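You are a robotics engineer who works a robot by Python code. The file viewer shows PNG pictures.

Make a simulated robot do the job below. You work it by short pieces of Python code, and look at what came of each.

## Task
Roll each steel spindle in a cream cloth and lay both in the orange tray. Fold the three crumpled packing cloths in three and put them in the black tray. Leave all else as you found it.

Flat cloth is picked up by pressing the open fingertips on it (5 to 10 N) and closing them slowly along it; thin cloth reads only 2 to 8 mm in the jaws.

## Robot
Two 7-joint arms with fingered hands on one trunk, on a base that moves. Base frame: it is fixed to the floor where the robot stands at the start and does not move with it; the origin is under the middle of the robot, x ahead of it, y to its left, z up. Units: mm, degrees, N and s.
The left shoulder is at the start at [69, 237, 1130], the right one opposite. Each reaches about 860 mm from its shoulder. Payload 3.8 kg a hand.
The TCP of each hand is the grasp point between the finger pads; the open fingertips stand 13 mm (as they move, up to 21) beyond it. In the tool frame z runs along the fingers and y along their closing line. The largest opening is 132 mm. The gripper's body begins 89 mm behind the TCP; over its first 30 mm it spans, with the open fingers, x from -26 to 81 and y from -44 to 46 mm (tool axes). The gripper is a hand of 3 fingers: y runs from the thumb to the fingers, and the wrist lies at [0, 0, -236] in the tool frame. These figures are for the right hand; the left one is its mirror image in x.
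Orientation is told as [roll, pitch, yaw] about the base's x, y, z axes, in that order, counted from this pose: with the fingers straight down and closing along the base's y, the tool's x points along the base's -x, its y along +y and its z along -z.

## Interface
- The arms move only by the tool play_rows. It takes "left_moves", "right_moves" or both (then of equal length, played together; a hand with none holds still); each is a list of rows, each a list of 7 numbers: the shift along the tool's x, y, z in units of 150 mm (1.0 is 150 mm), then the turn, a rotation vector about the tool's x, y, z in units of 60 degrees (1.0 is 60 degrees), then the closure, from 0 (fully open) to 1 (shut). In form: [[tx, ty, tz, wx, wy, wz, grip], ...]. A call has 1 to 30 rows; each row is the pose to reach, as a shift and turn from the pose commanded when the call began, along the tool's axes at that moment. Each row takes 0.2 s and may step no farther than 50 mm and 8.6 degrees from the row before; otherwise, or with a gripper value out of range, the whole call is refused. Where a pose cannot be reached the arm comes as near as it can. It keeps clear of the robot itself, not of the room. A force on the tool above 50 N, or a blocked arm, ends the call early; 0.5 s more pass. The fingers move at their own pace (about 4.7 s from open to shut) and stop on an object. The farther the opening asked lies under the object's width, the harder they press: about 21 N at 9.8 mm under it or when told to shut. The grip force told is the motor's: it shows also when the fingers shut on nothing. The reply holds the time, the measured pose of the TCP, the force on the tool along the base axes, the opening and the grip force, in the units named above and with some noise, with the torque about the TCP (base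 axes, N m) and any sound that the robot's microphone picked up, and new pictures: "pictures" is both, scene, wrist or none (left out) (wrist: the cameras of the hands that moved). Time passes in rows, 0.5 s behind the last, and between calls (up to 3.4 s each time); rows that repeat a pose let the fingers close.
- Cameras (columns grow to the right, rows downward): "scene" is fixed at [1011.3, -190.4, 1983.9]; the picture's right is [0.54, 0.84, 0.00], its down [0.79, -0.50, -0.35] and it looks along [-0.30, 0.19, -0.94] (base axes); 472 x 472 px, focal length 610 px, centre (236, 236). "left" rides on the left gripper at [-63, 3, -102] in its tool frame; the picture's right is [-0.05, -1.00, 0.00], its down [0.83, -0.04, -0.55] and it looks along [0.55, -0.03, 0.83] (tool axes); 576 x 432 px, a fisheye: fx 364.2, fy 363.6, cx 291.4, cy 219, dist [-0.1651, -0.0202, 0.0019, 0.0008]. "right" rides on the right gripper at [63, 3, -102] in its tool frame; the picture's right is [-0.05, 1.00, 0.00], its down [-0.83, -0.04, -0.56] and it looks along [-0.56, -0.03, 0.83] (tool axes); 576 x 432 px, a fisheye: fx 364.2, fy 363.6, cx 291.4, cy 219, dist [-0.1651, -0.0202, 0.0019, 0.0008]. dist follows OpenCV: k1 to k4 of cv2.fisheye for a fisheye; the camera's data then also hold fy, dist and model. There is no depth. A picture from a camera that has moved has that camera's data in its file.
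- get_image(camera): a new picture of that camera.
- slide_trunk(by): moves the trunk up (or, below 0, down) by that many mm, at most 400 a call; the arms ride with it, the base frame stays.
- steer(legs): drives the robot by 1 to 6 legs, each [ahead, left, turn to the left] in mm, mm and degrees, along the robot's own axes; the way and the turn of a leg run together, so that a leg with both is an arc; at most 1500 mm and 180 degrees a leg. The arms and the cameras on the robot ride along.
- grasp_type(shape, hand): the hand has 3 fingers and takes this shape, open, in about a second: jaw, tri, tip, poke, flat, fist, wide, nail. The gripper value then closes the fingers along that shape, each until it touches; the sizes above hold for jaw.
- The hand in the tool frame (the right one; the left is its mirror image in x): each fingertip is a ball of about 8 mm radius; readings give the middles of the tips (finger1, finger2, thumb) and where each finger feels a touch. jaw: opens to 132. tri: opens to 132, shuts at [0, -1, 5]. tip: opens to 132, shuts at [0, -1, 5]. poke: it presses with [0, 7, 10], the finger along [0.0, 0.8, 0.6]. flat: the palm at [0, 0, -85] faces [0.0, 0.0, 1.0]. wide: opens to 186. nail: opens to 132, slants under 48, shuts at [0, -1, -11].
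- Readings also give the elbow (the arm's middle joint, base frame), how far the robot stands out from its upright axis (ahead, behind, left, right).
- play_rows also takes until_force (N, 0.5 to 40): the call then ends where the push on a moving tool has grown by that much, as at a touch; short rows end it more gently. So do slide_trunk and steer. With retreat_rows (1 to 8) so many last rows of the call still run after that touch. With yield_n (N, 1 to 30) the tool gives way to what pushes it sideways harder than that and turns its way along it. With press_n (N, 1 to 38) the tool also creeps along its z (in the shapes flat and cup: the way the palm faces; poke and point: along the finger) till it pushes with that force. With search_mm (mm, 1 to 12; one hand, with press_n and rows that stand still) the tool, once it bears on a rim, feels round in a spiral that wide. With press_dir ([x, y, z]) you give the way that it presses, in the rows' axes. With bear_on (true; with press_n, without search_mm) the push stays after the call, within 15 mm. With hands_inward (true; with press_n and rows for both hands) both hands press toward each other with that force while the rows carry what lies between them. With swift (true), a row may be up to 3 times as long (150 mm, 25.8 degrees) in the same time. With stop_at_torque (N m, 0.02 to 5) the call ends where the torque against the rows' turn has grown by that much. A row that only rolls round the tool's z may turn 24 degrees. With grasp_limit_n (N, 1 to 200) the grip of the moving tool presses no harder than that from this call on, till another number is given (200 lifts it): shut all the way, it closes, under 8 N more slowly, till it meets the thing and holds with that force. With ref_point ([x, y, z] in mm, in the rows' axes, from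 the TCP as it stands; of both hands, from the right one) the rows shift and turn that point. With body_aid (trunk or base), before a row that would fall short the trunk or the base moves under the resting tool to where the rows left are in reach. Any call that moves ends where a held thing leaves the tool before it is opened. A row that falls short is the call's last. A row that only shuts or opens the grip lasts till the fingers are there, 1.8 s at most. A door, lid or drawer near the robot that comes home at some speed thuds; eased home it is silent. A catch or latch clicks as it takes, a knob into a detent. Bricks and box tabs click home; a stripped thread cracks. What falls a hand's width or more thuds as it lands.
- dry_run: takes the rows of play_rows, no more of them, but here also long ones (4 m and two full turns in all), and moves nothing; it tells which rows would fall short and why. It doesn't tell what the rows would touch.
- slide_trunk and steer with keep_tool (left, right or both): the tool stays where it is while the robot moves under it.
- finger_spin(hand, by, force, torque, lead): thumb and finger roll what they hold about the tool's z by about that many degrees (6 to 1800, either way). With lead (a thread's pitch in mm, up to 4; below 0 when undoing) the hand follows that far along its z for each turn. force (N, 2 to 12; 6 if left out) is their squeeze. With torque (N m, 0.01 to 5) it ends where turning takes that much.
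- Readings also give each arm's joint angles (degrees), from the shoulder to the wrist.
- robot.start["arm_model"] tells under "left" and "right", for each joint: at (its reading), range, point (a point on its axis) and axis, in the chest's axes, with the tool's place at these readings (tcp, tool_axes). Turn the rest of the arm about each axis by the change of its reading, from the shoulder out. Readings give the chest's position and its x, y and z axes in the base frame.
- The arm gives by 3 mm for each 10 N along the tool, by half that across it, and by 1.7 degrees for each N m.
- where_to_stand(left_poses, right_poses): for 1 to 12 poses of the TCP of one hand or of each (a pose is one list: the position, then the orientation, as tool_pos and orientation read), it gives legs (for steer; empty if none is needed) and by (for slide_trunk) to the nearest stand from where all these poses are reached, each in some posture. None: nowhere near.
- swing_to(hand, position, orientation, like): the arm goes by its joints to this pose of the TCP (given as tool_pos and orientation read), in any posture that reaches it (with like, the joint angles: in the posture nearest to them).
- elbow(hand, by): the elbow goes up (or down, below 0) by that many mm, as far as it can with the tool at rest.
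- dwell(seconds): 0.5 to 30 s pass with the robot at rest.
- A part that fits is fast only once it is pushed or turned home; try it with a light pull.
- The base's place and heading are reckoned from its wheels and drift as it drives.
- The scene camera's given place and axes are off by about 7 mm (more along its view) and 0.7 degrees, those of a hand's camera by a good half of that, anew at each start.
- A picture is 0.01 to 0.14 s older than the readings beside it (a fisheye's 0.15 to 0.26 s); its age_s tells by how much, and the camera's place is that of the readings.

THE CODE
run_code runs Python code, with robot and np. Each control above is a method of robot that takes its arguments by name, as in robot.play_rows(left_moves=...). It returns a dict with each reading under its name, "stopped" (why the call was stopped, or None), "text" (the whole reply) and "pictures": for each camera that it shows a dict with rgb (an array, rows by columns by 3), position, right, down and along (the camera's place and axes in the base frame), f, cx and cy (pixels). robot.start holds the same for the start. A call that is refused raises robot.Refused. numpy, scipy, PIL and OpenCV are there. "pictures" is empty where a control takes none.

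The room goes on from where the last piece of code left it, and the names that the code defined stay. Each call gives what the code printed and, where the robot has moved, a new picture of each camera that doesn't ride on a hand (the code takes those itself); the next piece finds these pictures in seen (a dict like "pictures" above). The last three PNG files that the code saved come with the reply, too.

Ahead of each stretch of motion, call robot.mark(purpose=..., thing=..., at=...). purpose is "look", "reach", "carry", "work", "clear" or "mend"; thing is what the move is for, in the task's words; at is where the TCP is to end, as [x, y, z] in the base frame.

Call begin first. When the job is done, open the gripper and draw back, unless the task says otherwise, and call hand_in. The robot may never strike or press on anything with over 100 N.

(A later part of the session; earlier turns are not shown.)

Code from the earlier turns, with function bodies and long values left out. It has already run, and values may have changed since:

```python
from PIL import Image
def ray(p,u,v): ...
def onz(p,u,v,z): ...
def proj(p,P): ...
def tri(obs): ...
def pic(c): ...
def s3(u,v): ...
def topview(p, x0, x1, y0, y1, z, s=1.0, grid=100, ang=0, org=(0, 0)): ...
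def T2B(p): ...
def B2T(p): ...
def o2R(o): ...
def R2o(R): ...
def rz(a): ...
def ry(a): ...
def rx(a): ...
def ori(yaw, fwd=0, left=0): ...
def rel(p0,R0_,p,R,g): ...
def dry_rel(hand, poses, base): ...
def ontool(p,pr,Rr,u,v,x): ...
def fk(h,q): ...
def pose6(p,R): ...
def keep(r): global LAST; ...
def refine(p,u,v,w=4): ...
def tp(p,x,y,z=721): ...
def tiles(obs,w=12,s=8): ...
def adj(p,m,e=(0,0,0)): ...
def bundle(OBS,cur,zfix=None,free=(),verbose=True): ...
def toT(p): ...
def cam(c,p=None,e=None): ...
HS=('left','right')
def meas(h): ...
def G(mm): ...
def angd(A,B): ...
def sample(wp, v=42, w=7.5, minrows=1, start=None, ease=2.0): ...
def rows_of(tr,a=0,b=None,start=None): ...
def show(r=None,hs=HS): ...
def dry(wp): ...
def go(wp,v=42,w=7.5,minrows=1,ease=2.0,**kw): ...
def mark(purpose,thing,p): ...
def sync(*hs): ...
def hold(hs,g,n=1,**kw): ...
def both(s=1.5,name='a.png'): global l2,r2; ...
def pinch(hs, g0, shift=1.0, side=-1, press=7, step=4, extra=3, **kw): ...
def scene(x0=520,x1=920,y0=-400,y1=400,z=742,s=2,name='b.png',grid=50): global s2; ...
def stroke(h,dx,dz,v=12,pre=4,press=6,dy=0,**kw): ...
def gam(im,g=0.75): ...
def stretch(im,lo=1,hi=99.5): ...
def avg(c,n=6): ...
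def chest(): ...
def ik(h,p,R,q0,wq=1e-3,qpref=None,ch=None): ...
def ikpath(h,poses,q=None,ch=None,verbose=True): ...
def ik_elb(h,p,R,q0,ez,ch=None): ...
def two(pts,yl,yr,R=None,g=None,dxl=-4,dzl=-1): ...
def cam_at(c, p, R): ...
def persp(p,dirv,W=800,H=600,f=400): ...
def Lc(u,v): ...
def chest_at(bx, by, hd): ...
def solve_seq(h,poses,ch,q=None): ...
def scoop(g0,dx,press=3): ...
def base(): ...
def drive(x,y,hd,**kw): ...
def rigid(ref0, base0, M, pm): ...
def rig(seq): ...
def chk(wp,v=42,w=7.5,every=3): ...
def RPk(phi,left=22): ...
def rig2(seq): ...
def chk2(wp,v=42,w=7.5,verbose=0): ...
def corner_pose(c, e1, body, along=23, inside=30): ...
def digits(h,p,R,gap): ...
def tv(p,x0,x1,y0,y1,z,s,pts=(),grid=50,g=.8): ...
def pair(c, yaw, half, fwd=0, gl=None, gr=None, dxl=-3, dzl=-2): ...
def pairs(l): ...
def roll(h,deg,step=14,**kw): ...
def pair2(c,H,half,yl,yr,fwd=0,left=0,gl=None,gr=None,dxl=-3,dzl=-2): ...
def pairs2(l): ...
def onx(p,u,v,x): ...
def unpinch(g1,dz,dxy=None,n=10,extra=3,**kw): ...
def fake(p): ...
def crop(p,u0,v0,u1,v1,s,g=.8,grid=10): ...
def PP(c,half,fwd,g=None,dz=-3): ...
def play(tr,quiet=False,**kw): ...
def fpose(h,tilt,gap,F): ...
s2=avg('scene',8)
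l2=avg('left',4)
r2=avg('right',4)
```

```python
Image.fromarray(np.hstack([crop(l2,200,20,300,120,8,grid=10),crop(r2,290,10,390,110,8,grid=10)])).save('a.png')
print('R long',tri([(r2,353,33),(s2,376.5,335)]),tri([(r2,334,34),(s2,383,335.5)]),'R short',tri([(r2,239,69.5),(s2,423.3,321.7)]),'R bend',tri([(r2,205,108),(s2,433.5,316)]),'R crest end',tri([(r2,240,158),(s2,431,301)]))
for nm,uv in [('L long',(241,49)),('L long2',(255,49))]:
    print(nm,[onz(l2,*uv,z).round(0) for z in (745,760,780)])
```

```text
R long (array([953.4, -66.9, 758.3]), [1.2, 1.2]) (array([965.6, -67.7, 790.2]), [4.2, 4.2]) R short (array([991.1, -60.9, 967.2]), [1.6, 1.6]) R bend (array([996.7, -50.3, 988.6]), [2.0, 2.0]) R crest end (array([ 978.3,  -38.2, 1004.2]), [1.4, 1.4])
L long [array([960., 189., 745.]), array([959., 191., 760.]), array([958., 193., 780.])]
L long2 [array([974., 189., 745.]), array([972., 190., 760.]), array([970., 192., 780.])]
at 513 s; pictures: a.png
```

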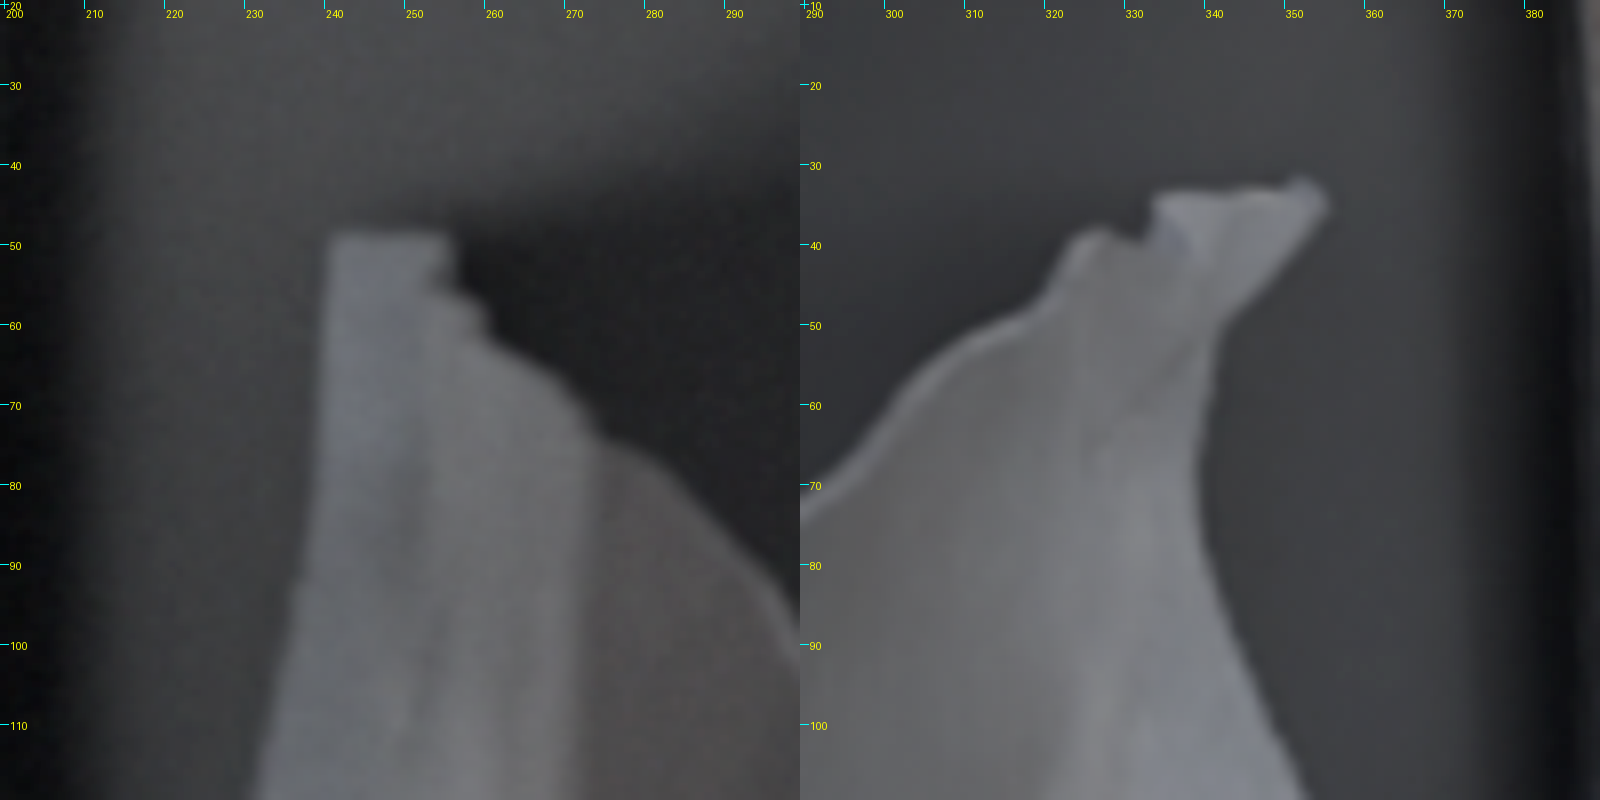

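```python
def PY(c,half,left=0,fwd=0,g=None,H=0,dz=-3): return (c,H,half,H,H,fwd,left,g,g,-3,dz)
wp=pairs2([PP((960,68,1030),88,15),((880,90,1036),70,88,70,70,15,0,None,None,-3,-3),((790,160,1025),35,88,35,35,12,0,None,None,-3,-3),PY((735,235,1005),88,0,10),PY((735,215,975),88,2,8),PY((735,160,950),88,5,5),PY((735,60,865),88,10,0),PY((735,-25,790),88,14,0),PY((735,-55,772),88,15,0)])
o=chk2(wp,v=30,verbose=3);dry(wp)
```

```text
left 29 rows; maxerr 0.0 at 27 margins [ 57.  34.  67.  29.  62.  14. 120.] elbow min [ 634.  162. 1048.] max [ 739.  486. 1175.] q end [ 104.   11.  -80.   64. -102.   96.  -14.]
    0 [ 959.  156. 1014.] [112.  53. -62.  80. -95.  97.  52.] [ 713.  372. 1165.] 0.0
    3 [ 927.  165. 1032.] [113.  59. -61.  90. -93.  98.  45.] [ 700.  398. 1174.] 0.0
    6 [ 892.  183. 1032.] [111.  64. -59.  99. -90.  99.  31.] [ 683.  427. 1175.] 0.0
    9 [ 867.  204. 1025.] [109.  69. -58. 105. -88.  99.  13.] [ 666.  450. 1173.] 0.0
    12 [ 839.  223. 1017.] [106.  74. -56. 111. -85.  99.  -6.] [ 647.  473. 1171.] 0.0
    15 [ 820.  235. 1001.] [103.  77. -56. 115. -84.  98. -26.] [ 634.  486. 1166.] 0.0
    18 [820. 163. 949.] [105.  61. -63. 110. -89. 101. -16.] [ 693.  420. 1142.] 0.0
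    21 [820.  94. 893.] [105.  46. -69. 101. -93. 101. -11.] [ 727.  346. 1112.] 0.0
    24 [820.  28. 832.] [104.  31. -75.  88. -97.  99. -10.] [ 739.  268. 1080.] 0.0
    27 [820. -42. 776.] [ 104.   14.  -79.   68. -101.   96.  -13.] [ 727.  179. 1051.] 0.0
right 29 rows; maxerr 0.0 at 3 margins [38. 25. 72.  7. 71. 10. 47.] elbow min [ 655. -414. 1027.] max [ 733.  -53. 1196.] q end [ 82.  58. -75. 137.  66. -72.   7.]
    0 [ 962.  -20. 1017.] [ 118.   35.  -64.   67.   82.  -97. -125.] [ 728. -247. 1171.] 0.0
    3 [ 896.   -7. 1035.] [ 118.   40.  -62.   85.   84. -101.  -98.] [ 723. -271. 1179.] 0.0
    6 [ 808.   29. 1035.] [ 119.   37.  -60.  100.   89. -105.  -63.] [ 725. -257. 1182.] 0.0
    9 [ 737.   88. 1028.] [ 123.   28.  -60.  102.   92. -105.  -31.] [ 726. -199. 1188.] 0.0
    12 [ 680.  170. 1020.] [ 128.   13.  -62.   94.   93. -103.   -3.] [ 707. -113. 1195.] 0.0
    15 [ 647.  235. 1004.] [ 132.    2.  -63.   83.   92. -101.   18.] [ 680.  -53. 1191.] 0.0
    18 [647. 163. 952.] [119.  15. -65. 105.  89. -95.  24.] [ 722. -136. 1143.] 0.0
    21 [647.  94. 896.] [107.  28. -67. 120.  85. -90.  24.] [ 733. -222. 1094.] 0.0
    24 [647.  28. 835.] [ 95.  40. -71. 131.  76. -83.  19.] [ 714. -311. 1049.] 0.0
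    27 [647. -42. 779.] [ 84.  55. -74. 137.  67. -74.   9.] [ 666. -399. 1027.] 0.0
DRY: ['every row is in reach']
at 513 s; pictures: scene
```

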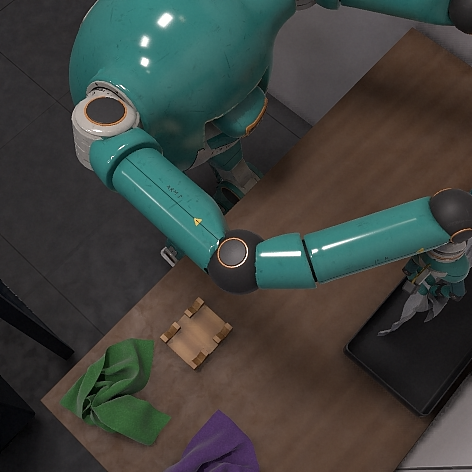

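```python
mark('mend','gray packing cloth',(820,-50,770))
wp=pairs2([PP((960,68,1030),88,15),((880,90,1036),70,88,70,70,15,0,None,None,-3,-3),((790,160,1025),35,88,35,35,12,0,None,None,-3,-3),PY((738,238,1008),88,0,10)])
go(wp,v=30,w=6.5,quiet=True)
wp=pairs2([PY((738,228,978),88,2,8),PY((738,170,955),88,5,5),PY((738,65,868),88,10,0),PY((738,-20,792),88,14,0),PY((738,-50,774),88,15,0)])
go(wp,v=19)
both();scene(560,940,-200,320,s=2.2)
```

```text
t 521.7 stopped: None
 left: p [821.5 -48.9 770.5] cmd err [-1.5  1.1 -0.5] 0.6deg F [-0.9 -0.5 -0.4] gap 5.2 grip 21.1 elbow [ 724.  169. 1050.] q [104.5, 12.3, -79.9, 65.2, -100.9, 95.5, -14.2]
 right: p [650.3 -50.6 772.5] cmd err [ 0.3 -0.6 -1.5] 0.4deg F [0.5 0.4 0.8] gap 8.0 grip 20.8 elbow [ 674. -401. 1068.] q [92.5, 58.3, -85.9, 136.7, 67.0, -64.6, 11.3]
 > left joints allow a turn about the tool's z of: [150.0, -190.0]
 > right joints allow a turn about the tool's z of: [190.0, -250.0]
at 522 s; pictures: scene, a.png, b.png
```

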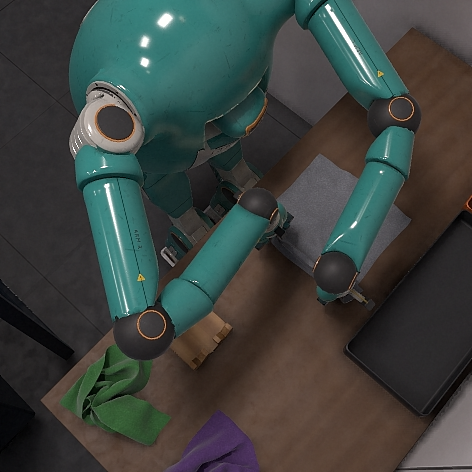

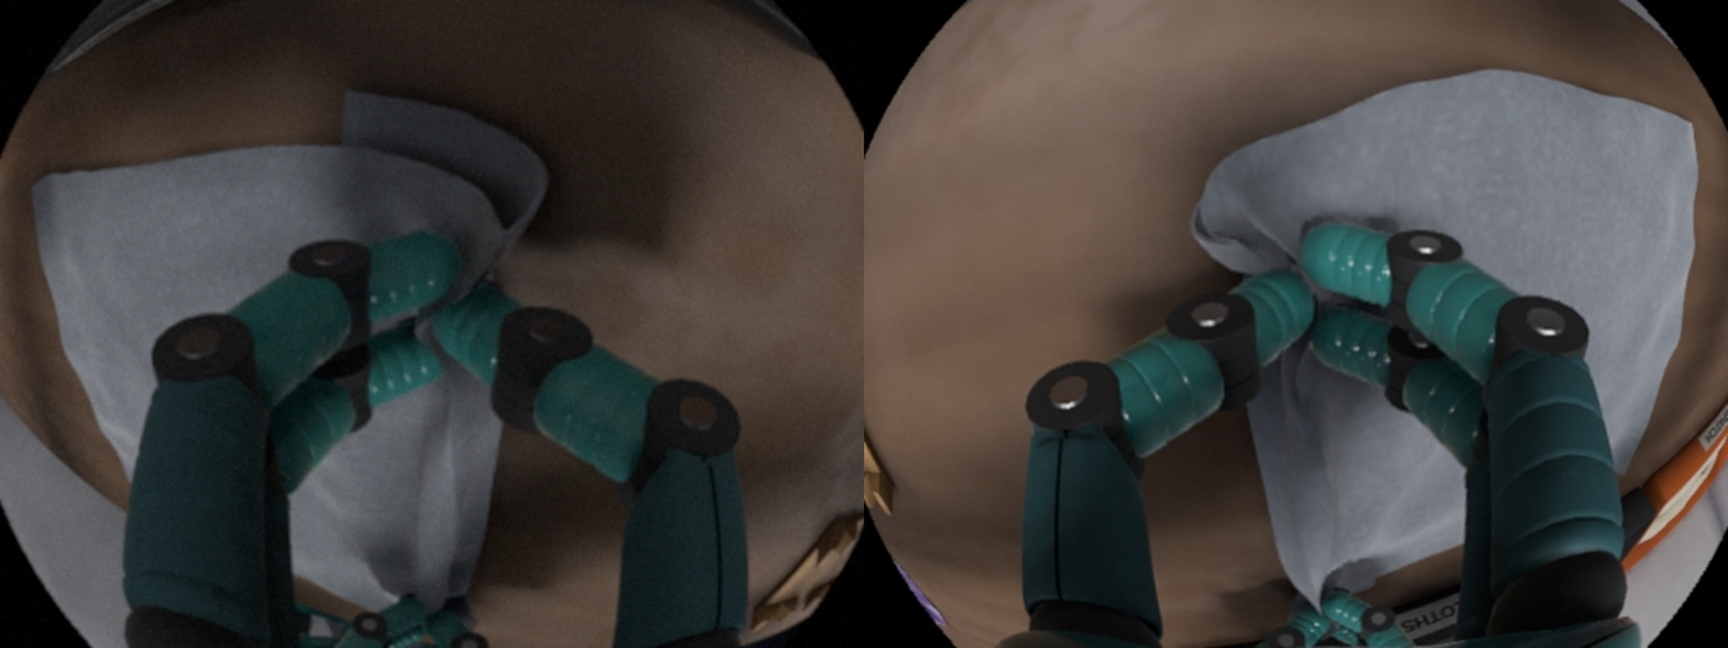

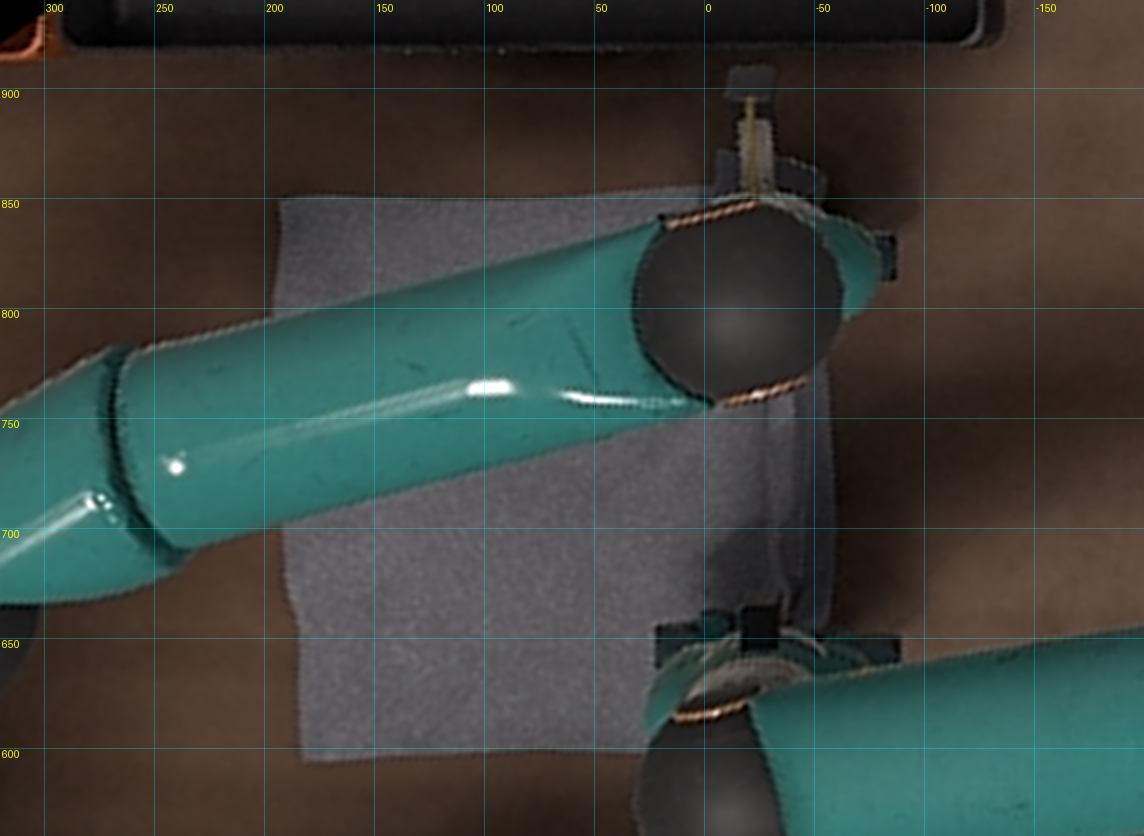

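```python
mark('mend','gray packing cloth',(818,75,810))
g=G(18)
wp1=pairs2([PY((738,-56,769),88,10,0,g)])
wp2=pairs2([PY((738,-66,766),88,3,0,g),PY((738,-88,765),88,0,0,g),PY((738,-85,795),88,0,0,G(42)),PY((734,-20,815),90,0,0,G(42))])
tr=sample(wp1,v=10,minrows=4);st={h:list(tr[h][-1]) for h in HS}
tr2=sample(wp2,v=[7,7,18,35],w=5,start=st)
play({h:tr[h]+tr2[h] for h in HS})
l2=avg('left',4);r2=avg('right',4);s2=avg('scene',6)
a=tv(l2,570,900,-110,230,743,2.5);b=tv(r2,570,900,-110,230,743,2.5)
Image.fromarray(np.hstack([np.array(a),np.array(b)])).save('b.png');both()
tv(s2,570,900,-110,230,743,2.5).save('c.png')
```

```text
t 524.9 stopped: None
 left: p [819.2 -19.4 812.1] cmd err [-1.8  0.6  0.1] 0.5deg F [ 0.2 -0.7 -0.5] gap 41.3 grip 0.0 elbow [ 736.  269. 1060.] q [100.7, 29.9, -72.3, 87.4, -98.8, 88.4, -11.1]
 right: p [643.6 -20.7 813.9] cmd err [-0.4 -0.7 -1.1] 0.1deg F [-0.3  0.2  0.5] gap 41.3 grip 0.0 elbow [ 722. -306. 1099.] q [104.9, 42.4, -84.2, 130.9, 80.7, -81.6, 20.9]
 > left joints allow a turn about the tool's z of: [160.0, -190.0]
 > right joints allow a turn about the tool's z of: [150.0, -190.0]
at 525 s; pictures: scene, b.png, a.png, c.png
```

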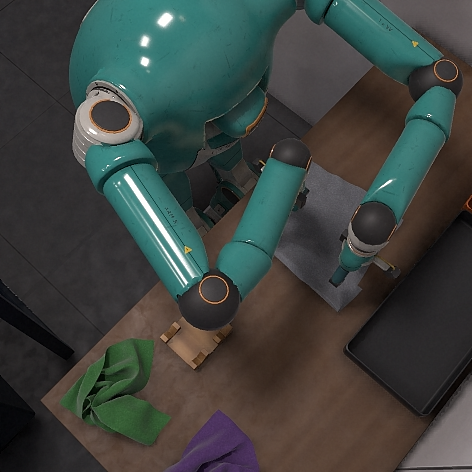

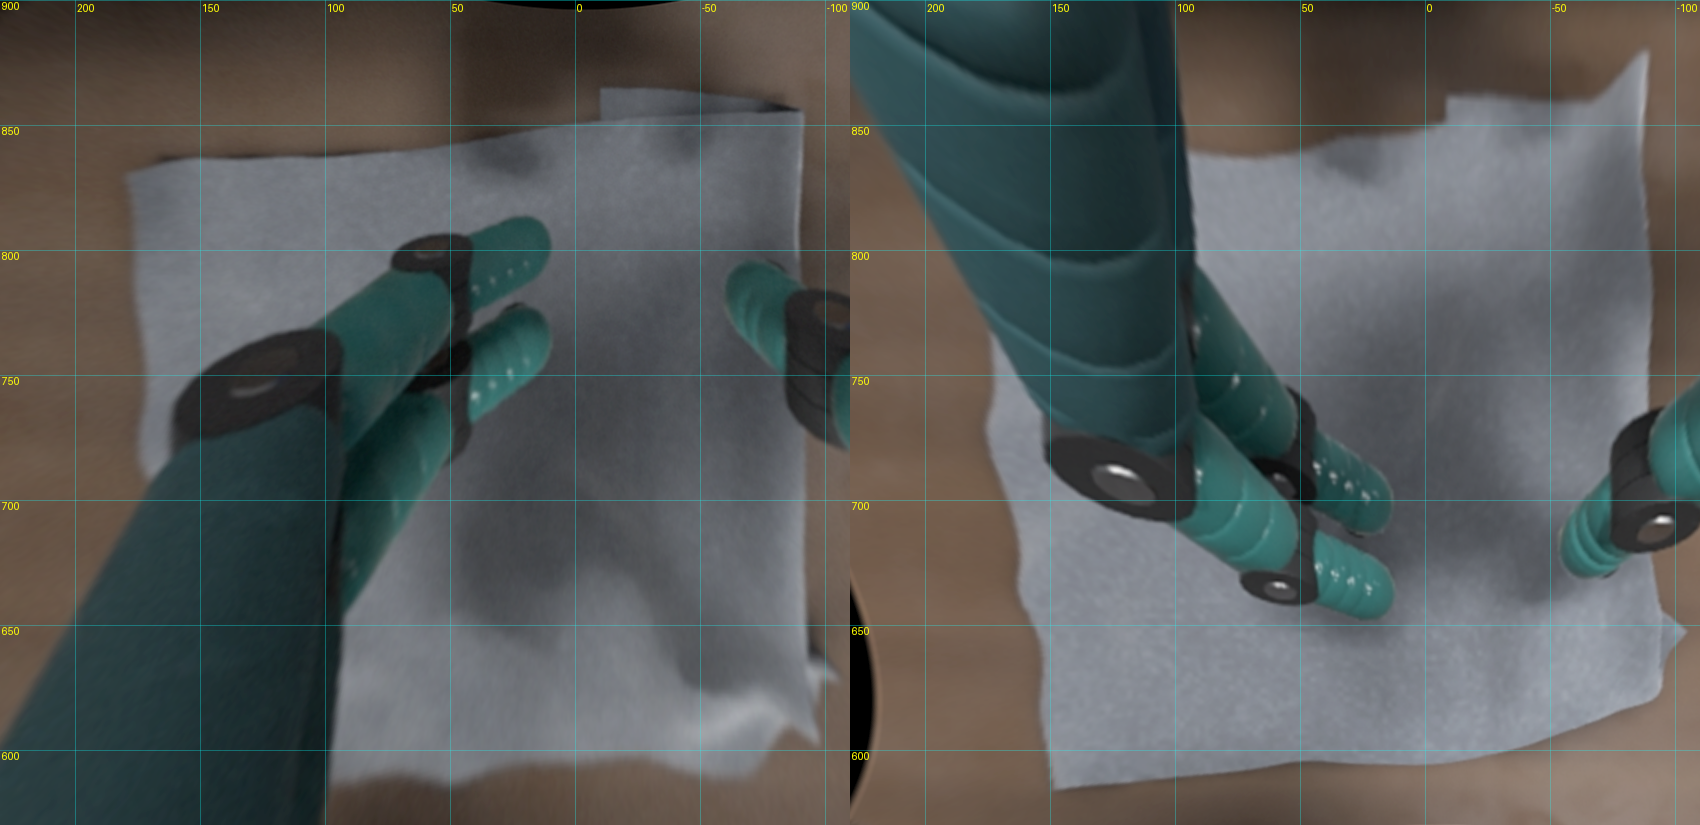

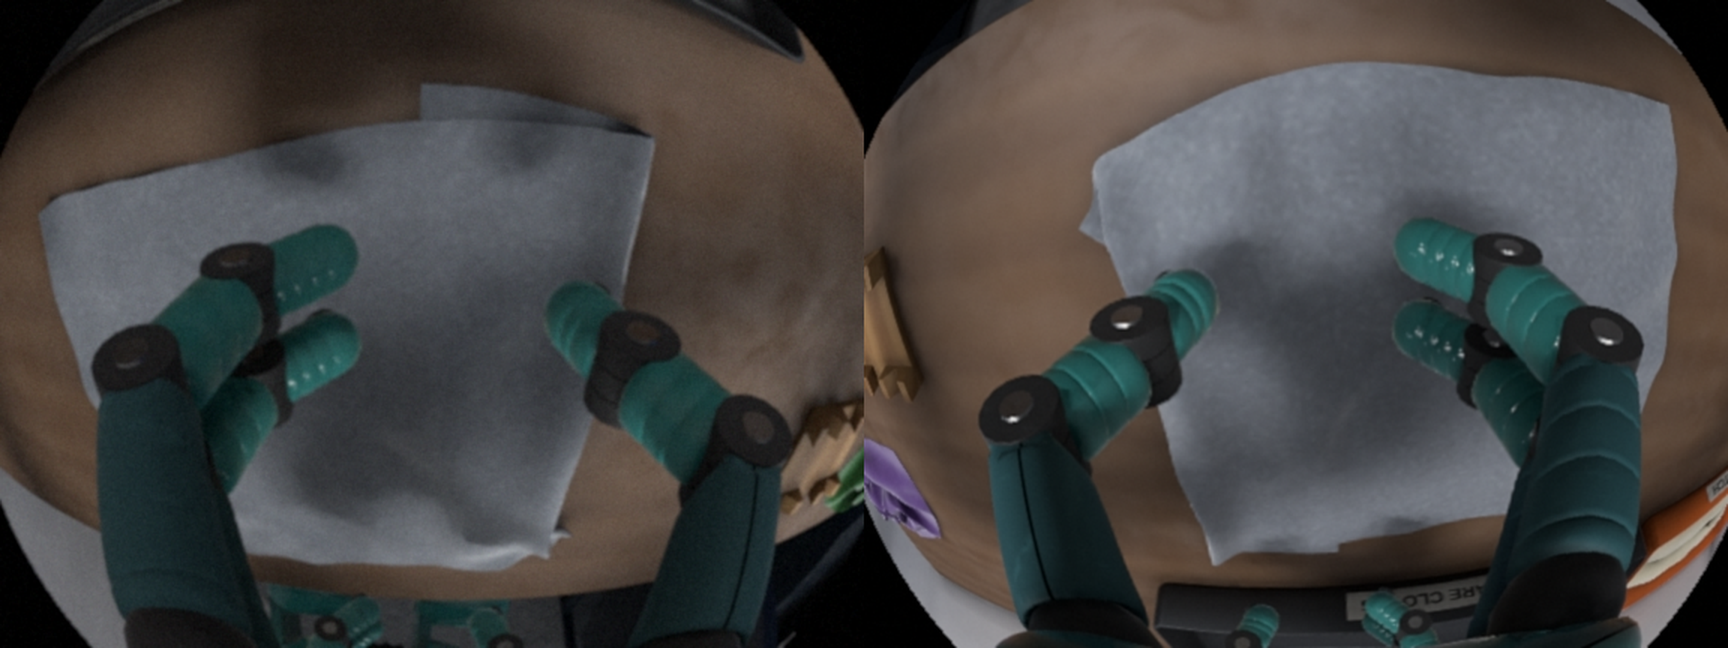

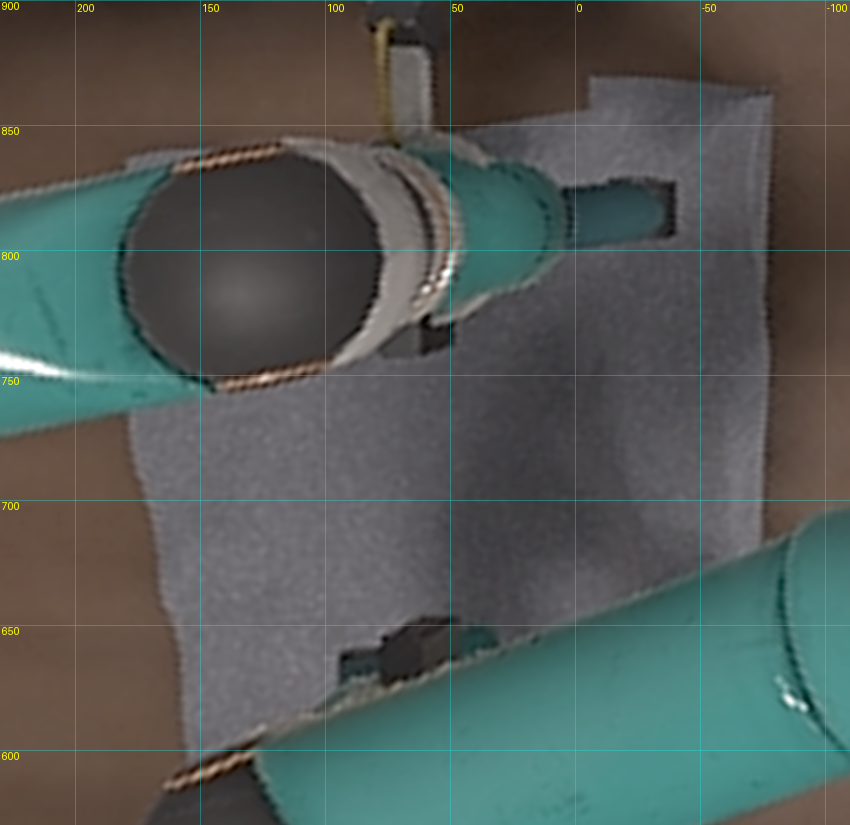

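```python
mark('reach','gray packing cloth',(810,63,754))
R=rz(7)@ori(0,0,1.0)
go({'left':[((813,45,800),R,G(42)),((810,62,780),R,G(42)),((810,63,754),R,G(42))],'right':[((632,25,803),R,G(42)),((627,39,784),R,G(42)),((627,40,758),R,G(42))]},v=[32,22,16])
hold(HS,G(42),3,press_n=7)
l1=avg('left',2);r1=avg('right',2);m1={h:meas(h) for h in HS}
pinch(HS,42,shift=0.5,side=-1)
l2=avg('left',4);r2=avg('right',4);s2=avg('scene',6)
ims=[np.array(tv(p,570,900,-110,230,743,2)) for p in (l1,r1,l2,r2)]
Image.fromarray(np.vstack([np.hstack(ims[:2]),np.hstack(ims[2:])])).save('b.png');both()
```

```text
t 526.6 stopped: None
 left: p [808.8  63.9 753.3] cmd err [-1.2  0.9 -0.7] 0.4deg F [-0.  -0.5 -0.6] gap 41.3 grip 0.0 elbow [ 719.  342. 1032.] q [92.1, 40.9, -74.8, 97.5, -104.0, 84.2, -5.7]
 right: p [627.1  39.7 756.8] cmd err [ 0.1 -0.3 -1.2] 0.1deg F [-0.2  0.6  0.6] gap 41.3 grip 0.0 elbow [ 728. -239. 1056.] q [102.1, 28.9, -89.9, 121.5, 73.1, -78.5, 18.7]
 > left joints allow a turn about the tool's z of: [160.0, -190.0]
 > right joints allow a turn about the tool's z of: [170.0, -190.0]
t 527.7 stopped: None
 left: p [809.1  63.2 751.7] cmd err [-0.9  0.2 -2.3] 0.5deg F [-1.3 -0.6  8.3] gap 42.0 grip 0.1 elbow [ 718.  343. 1030.] q [91.8, 40.9, -74.8, 97.4, -104.4, 83.8, -5.8]
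 right: p [627.2  39.7 755.3] cmd err [ 0.2 -0.3 -2.7] 0.5deg F [ 0.9 -0.2  6.9] gap 42.3 grip 0.0 elbow [ 729. -237. 1055.] q [102.1, 28.6, -90.0, 121.2, 72.9, -78.6, 18.7]
 > left joints allow a turn about the tool's z of: [160.0, -190.0]
 > right joints allow a turn about the tool's z of: [170.0, -200.0]
t 530.8 stopped: None
 left: p [809.9  53.8 748.5] cmd err [-0.4  1.  -3.2] 0.4deg F [-1.   1.3  6.9] gap 9.4 grip 21.3 elbow [ 720.  332. 1028.] q [92.2, 38.9, -75.1, 95.6, -104.6, 84.1, -5.6]
 right: p [628.5  30.8 752.4] cmd err [ 0.   1.5 -2.9] 0.6deg F [0.1 1.7 8.3] gap 5.9 grip 20.9 elbow [ 727. -249. 1054.] q [101.3, 30.5, -90.4, 122.6, 71.9, -77.9, 18.3]
 > left joints allow a turn about the tool's z of: [160.0, -190.0]
 > right joints allow a turn about the tool's z of: [170.0, -200.0]
at 531 s; pictures: scene, b.png, a.png
```

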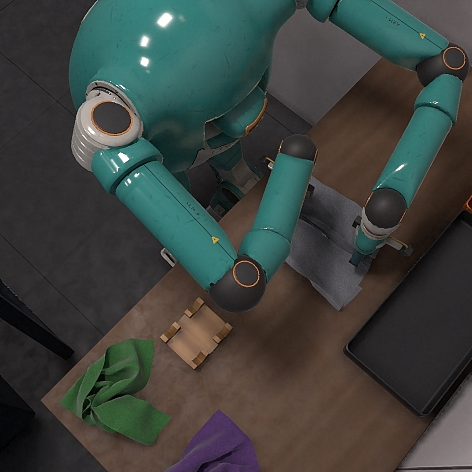

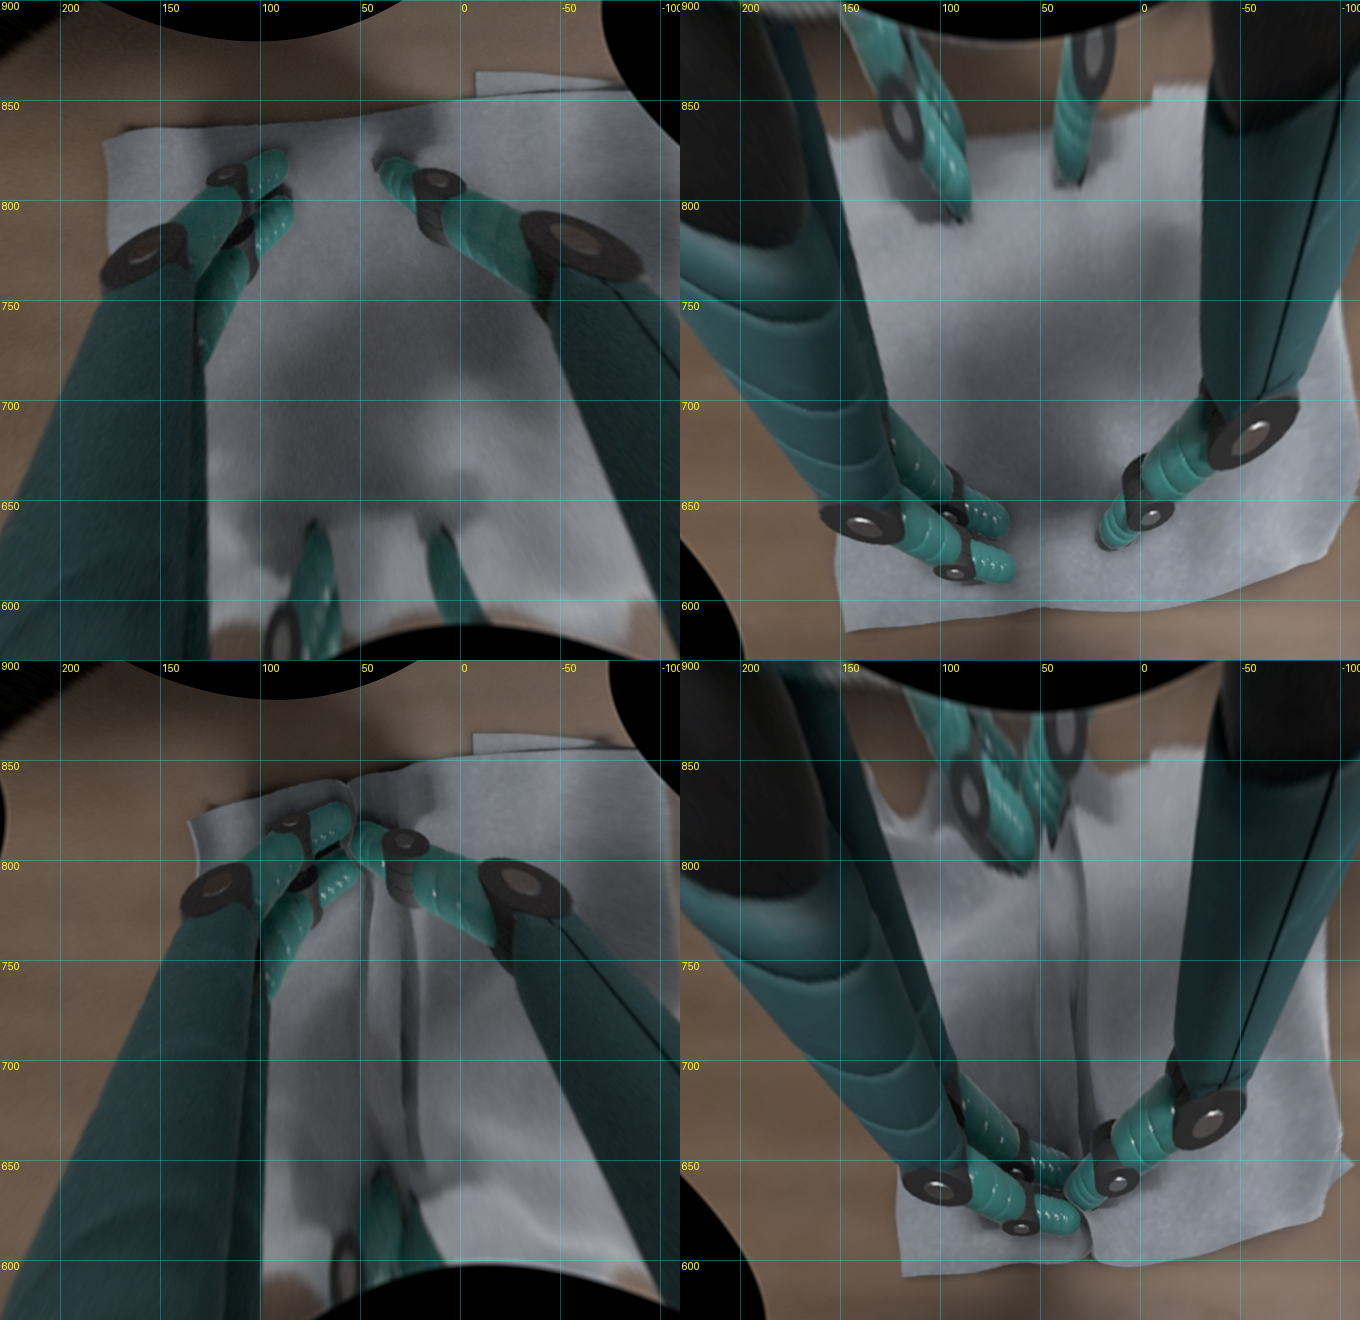

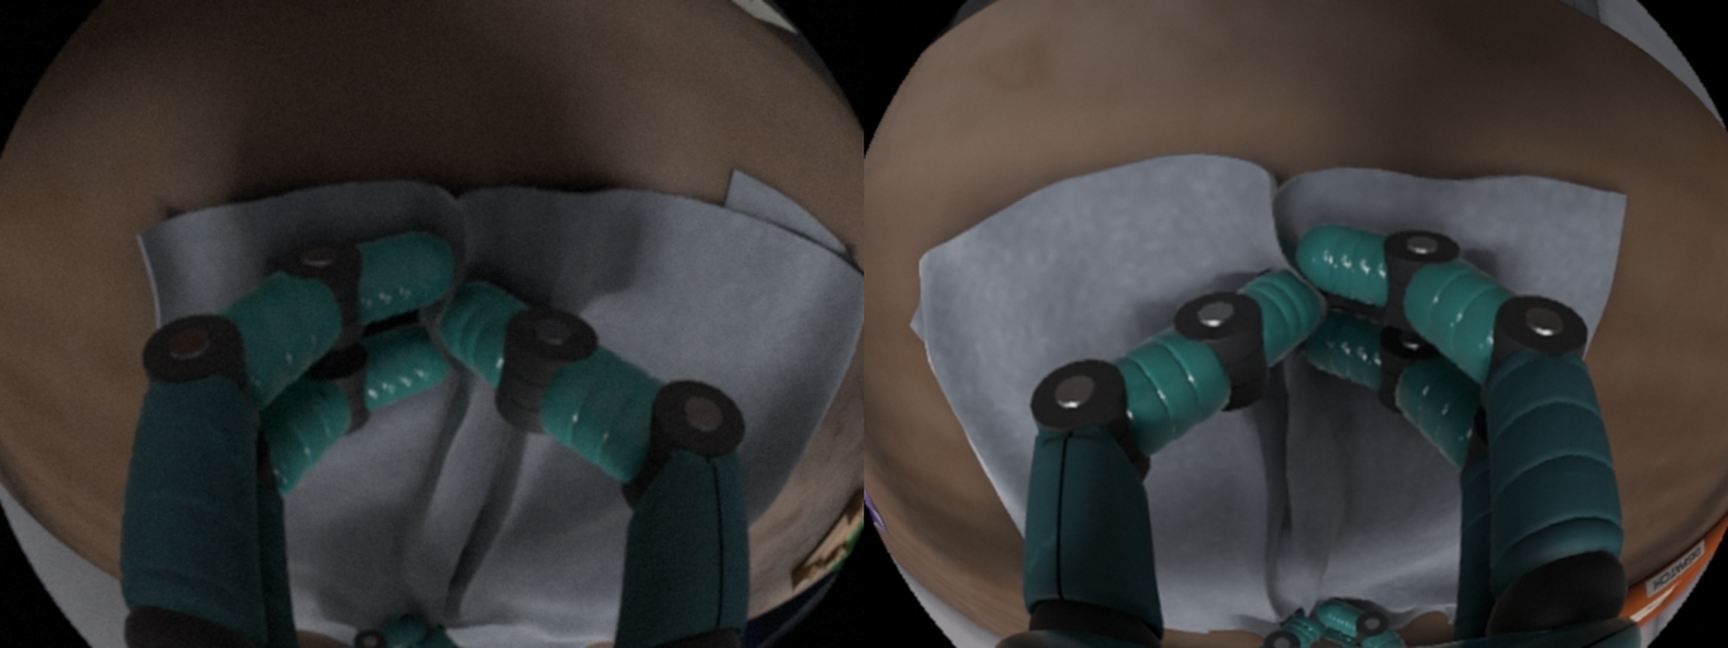

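```python
mark('work','gray packing cloth',(828,300,995))
wp=pairs2([PY((721,50,800),92.8,1,0,None,7),PY((728,130,900),92.8,0,3,None,4),PY((738,240,985),92.5,0,8),PY((740,305,1000),92.5,0,10)])
wpb=pairs2([PY((740,300,965),92.5,3,8),PY((740,245,940),92.5,10,5),PY((740,150,860),92.5,24,0),PY((740,70,795),92.5,36,0),PY((740,40,774),92.5,40,0),PY((740,0,790),92.5,40,0)])
o=chk2({h:wp[h]+wpb[h] for h in HS},v=30,verbose=3);dry({h:wp[h]+wpb[h] for h in HS})
```

```text
left 28 rows; maxerr 0.0 at 25 margins [ 63.  23.  59.  31.  58.   3. 134.] elbow min [ 591.  105. 1036.] max [ 738.  519. 1171.] q end [ 107.    0.  -87.   45. -106.  112.  -22.]
    0 [810.  55. 764.] [  93.   40.  -74.   97. -103.   85.   -5.] [ 721.  334. 1036.] 0.0
    3 [812.  85. 841.] [ 98.  48. -69. 104. -97.  91.  -6.] [ 718.  368. 1079.] 0.0
    6 [818. 143. 904.] [100.  60. -64. 110. -91.  93. -13.] [ 694.  420. 1116.] 0.0
    9 [825. 204. 962.] [102.  71. -59. 113. -86.  96. -22.] [ 659.  464. 1148.] 0.0
    12 [829. 291. 994.] [100.  85. -56. 113. -83.  95. -36.] [ 600.  513. 1169.] 0.0
    15 [830. 278. 949.] [ 99.  78. -61. 113. -90.  97. -31.] [ 629.  494. 1151.] 0.0
    18 [830. 200. 903.] [103.  58. -69. 106. -95. 106. -19.] [ 700.  408. 1123.] 0.0
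    21 [830. 134. 844.] [ 104.   39.  -78.   92. -100.  110.  -14.] [ 734.  310. 1088.] 0.0
    24 [830.  65. 788.] [ 104.   17.  -85.   69. -105.  112.  -15.] [ 730.  196. 1051.] 0.0
    27 [830.  -0. 787.] [ 107.    0.  -87.   45. -106.  112.  -22.] [ 698.  105. 1045.] 0.0
right 28 rows; maxerr 0.0 at 12 margins [ 30.  14.  58.   7.  67.  20. 147.] elbow min [ 629. -441. 1014.] max [ 733.    6. 1207.] q end [ 83.  65. -84. 137.  61. -38.   5.]
    0 [629.  32. 767.] [103.  31. -89. 123.  74. -79.  19.] [ 728. -248. 1064.] 0.0
    3 [631.  65. 844.] [111.  28. -81. 121.  85. -84.  21.] [ 733. -215. 1112.] 0.0
    6 [636. 131. 907.] [120.  18. -75. 109.  93. -89.  22.] [ 724. -150. 1153.] 0.0
    9 [643. 201. 965.] [130.   9. -70.  92.  96. -93.  20.] [ 698.  -87. 1190.] 0.0
    12 [647. 291. 997.] [139.  -6. -69.  65.  96. -95.  11.] [ 640.   -6. 1207.] 0.0
    15 [648. 278. 952.] [131.  -1. -71.  78.  92. -86.  17.] [ 675.  -42. 1177.] 0.0
    18 [648. 200. 906.] [117.  17. -73. 107.  83. -76.  25.] [ 726. -152. 1131.] 0.0
    21 [648. 134. 847.] [102.  33. -77. 123.  71. -65.  24.] [ 728. -259. 1068.] 0.0
    24 [648.  65. 791.] [ 86.  50. -81. 132.  57. -49.  16.] [ 681. -371. 1020.] 0.0
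    27 [648.  -0. 790.] [ 83.  65. -84. 137.  61. -38.   5.] [ 637. -441. 1047.] 0.0
DRY: ['every row is in reach']
at 531 s; pictures: scene
```

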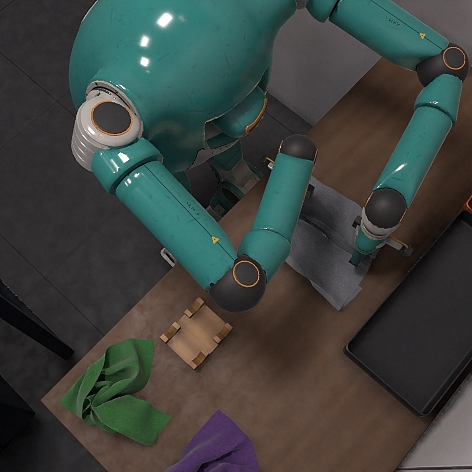

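```python
wp=pairs2([PY((721,50,800),92.8,1,0,None,7),PY((728,130,900),92.8,0,3,None,4),PY((738,230,985),92.5,0,8),PY((742,290,1000),92.5,0,10)])
go(wp,v=30)
```

```text
t 534.1 stopped: None
 left: p [832.1 290.5 992.6] cmd err [ 0.6  0.5 -4.4] 0.6deg F [-0.3 -0.5 -0.6] gap 4.5 grip 21.2 elbow [ 600.  514. 1168.] q [99.0, 84.5, -55.7, 112.3, -83.7, 93.9, -36.3]
 right: p [650.  289.4 995.8] cmd err [ 0.5 -0.6 -4.2] 0.5deg F [ 0.4  0.1 -0.4] gap 3.8 grip 20.6 elbow [ 640.   -5. 1206.] q [138.9, -6.7, -68.8, 64.8, 95.7, -95.1, 10.8]
 > left joints allow a turn about the tool's z of: [130.0, -210.0]
 > right joints allow a turn about the tool's z of: [160.0, -180.0]
at 534 s; pictures: scene
```

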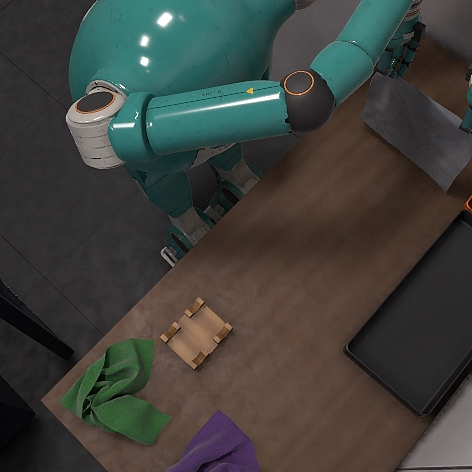

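```python
s2=avg('scene',8);l2=avg('left',4);r2=avg('right',4)
Image.fromarray(np.hstack([crop(l2,210,10,400,230,4,grid=20),crop(r2,190,10,380,230,4,grid=20)])).save('a.png');Image.fromarray(s2['rgb']).resize((944,944),Image.LANCZOS).save('b.png')
```

```text
at 535 s; pictures: a.png, b.png
```

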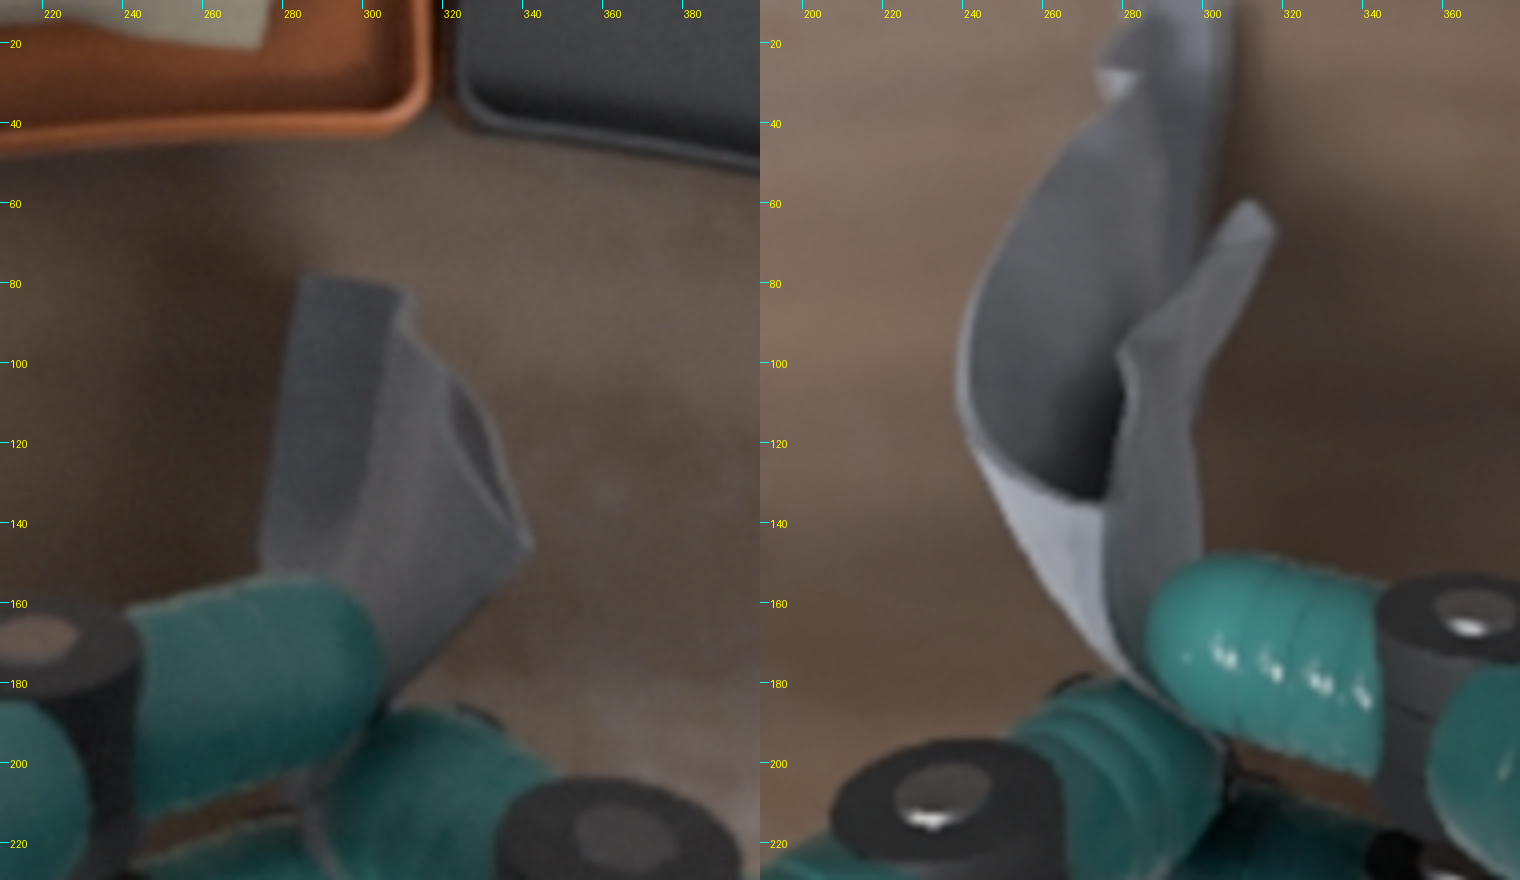

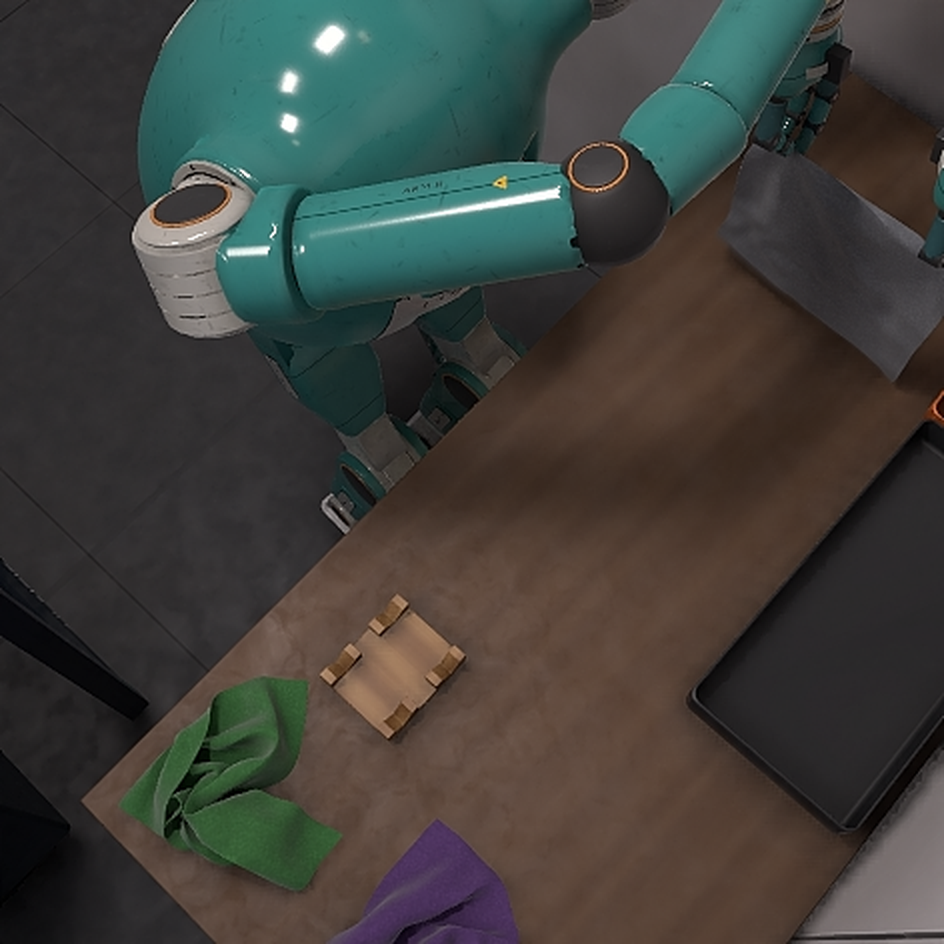

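```python
def ony(p,u,v,y):
    o,d=ray(p,u,v);return o+d*(y-o[1])/d[1]
print(ony(s2,447,189,290).round(0),ony(s2,361,118,290).round(0),ony(s2,368,131,292).round(0))
wpb=pairs2([PY((742,285,968),92.5,3,8),PY((742,232,942),92.5,9,5),PY((742,135,860),92.5,20,0),PY((742,55,795),92.5,29,0),PY((742,24,773),92.5,32,0)])
chk2(wpb)
mark('work','gray packing cloth',(831,24,770))
go(wpb,v=18)
l2=avg('left',4);r2=avg('right',4);s2=avg('scene',6)
ims=[np.array(tv(p,570,900,-40,300,745,2)) for p in (l2,r2,s2)]
Image.fromarray(np.hstack(ims)).save('b.png');both()
```

```text
[865. 290. 768.] [619. 290. 791.] [645. 292. 761.]
left 10 rows; maxerr 0.0 at 8 margins [ 66.  35.  62.  31.  59.   8. 137.] elbow min [ 608.  167. 1044.] max [ 737.  509. 1162.] q end [ 104.   12.  -85.   62. -105.  107.  -17.]
right 10 rows; maxerr 0.0 at 1 margins [ 34.  18.  65.  11.  70.  23. 148.] elbow min [ 652. -395. 1026.] max [ 732.  -16. 1195.] q end [ 85.  54. -82. 133.  59. -51.  11.]
t 539.7 stopped: None
 left: p [831.7  23.5 766.7] cmd err [ 0.2 -0.5 -3.3] 0.4deg F [-0.1 -0.7 -0.4] gap 4.5 grip 21.0 elbow [ 724.  161. 1064.] q [108.2, 11.7, -92.6, 61.1, -96.3, 101.6, -16.1]
 right: p [649.4  22.4 770.5] cmd err [-0.1 -1.6 -2.5] 0.4deg F [-0.4  0.1  1.1] gap 3.5 grip 21.2 elbow [ 670. -395. 1028.] q [85.3, 54.6, -83.3, 133.3, 58.8, -50.3, 11.5]
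 > left joints allow a turn about the tool's z of: [150.0, -190.0]
 > right joints allow a turn about the tool's z of: [210.0, -310.0]
at 541 s; pictures: scene, a.png
```

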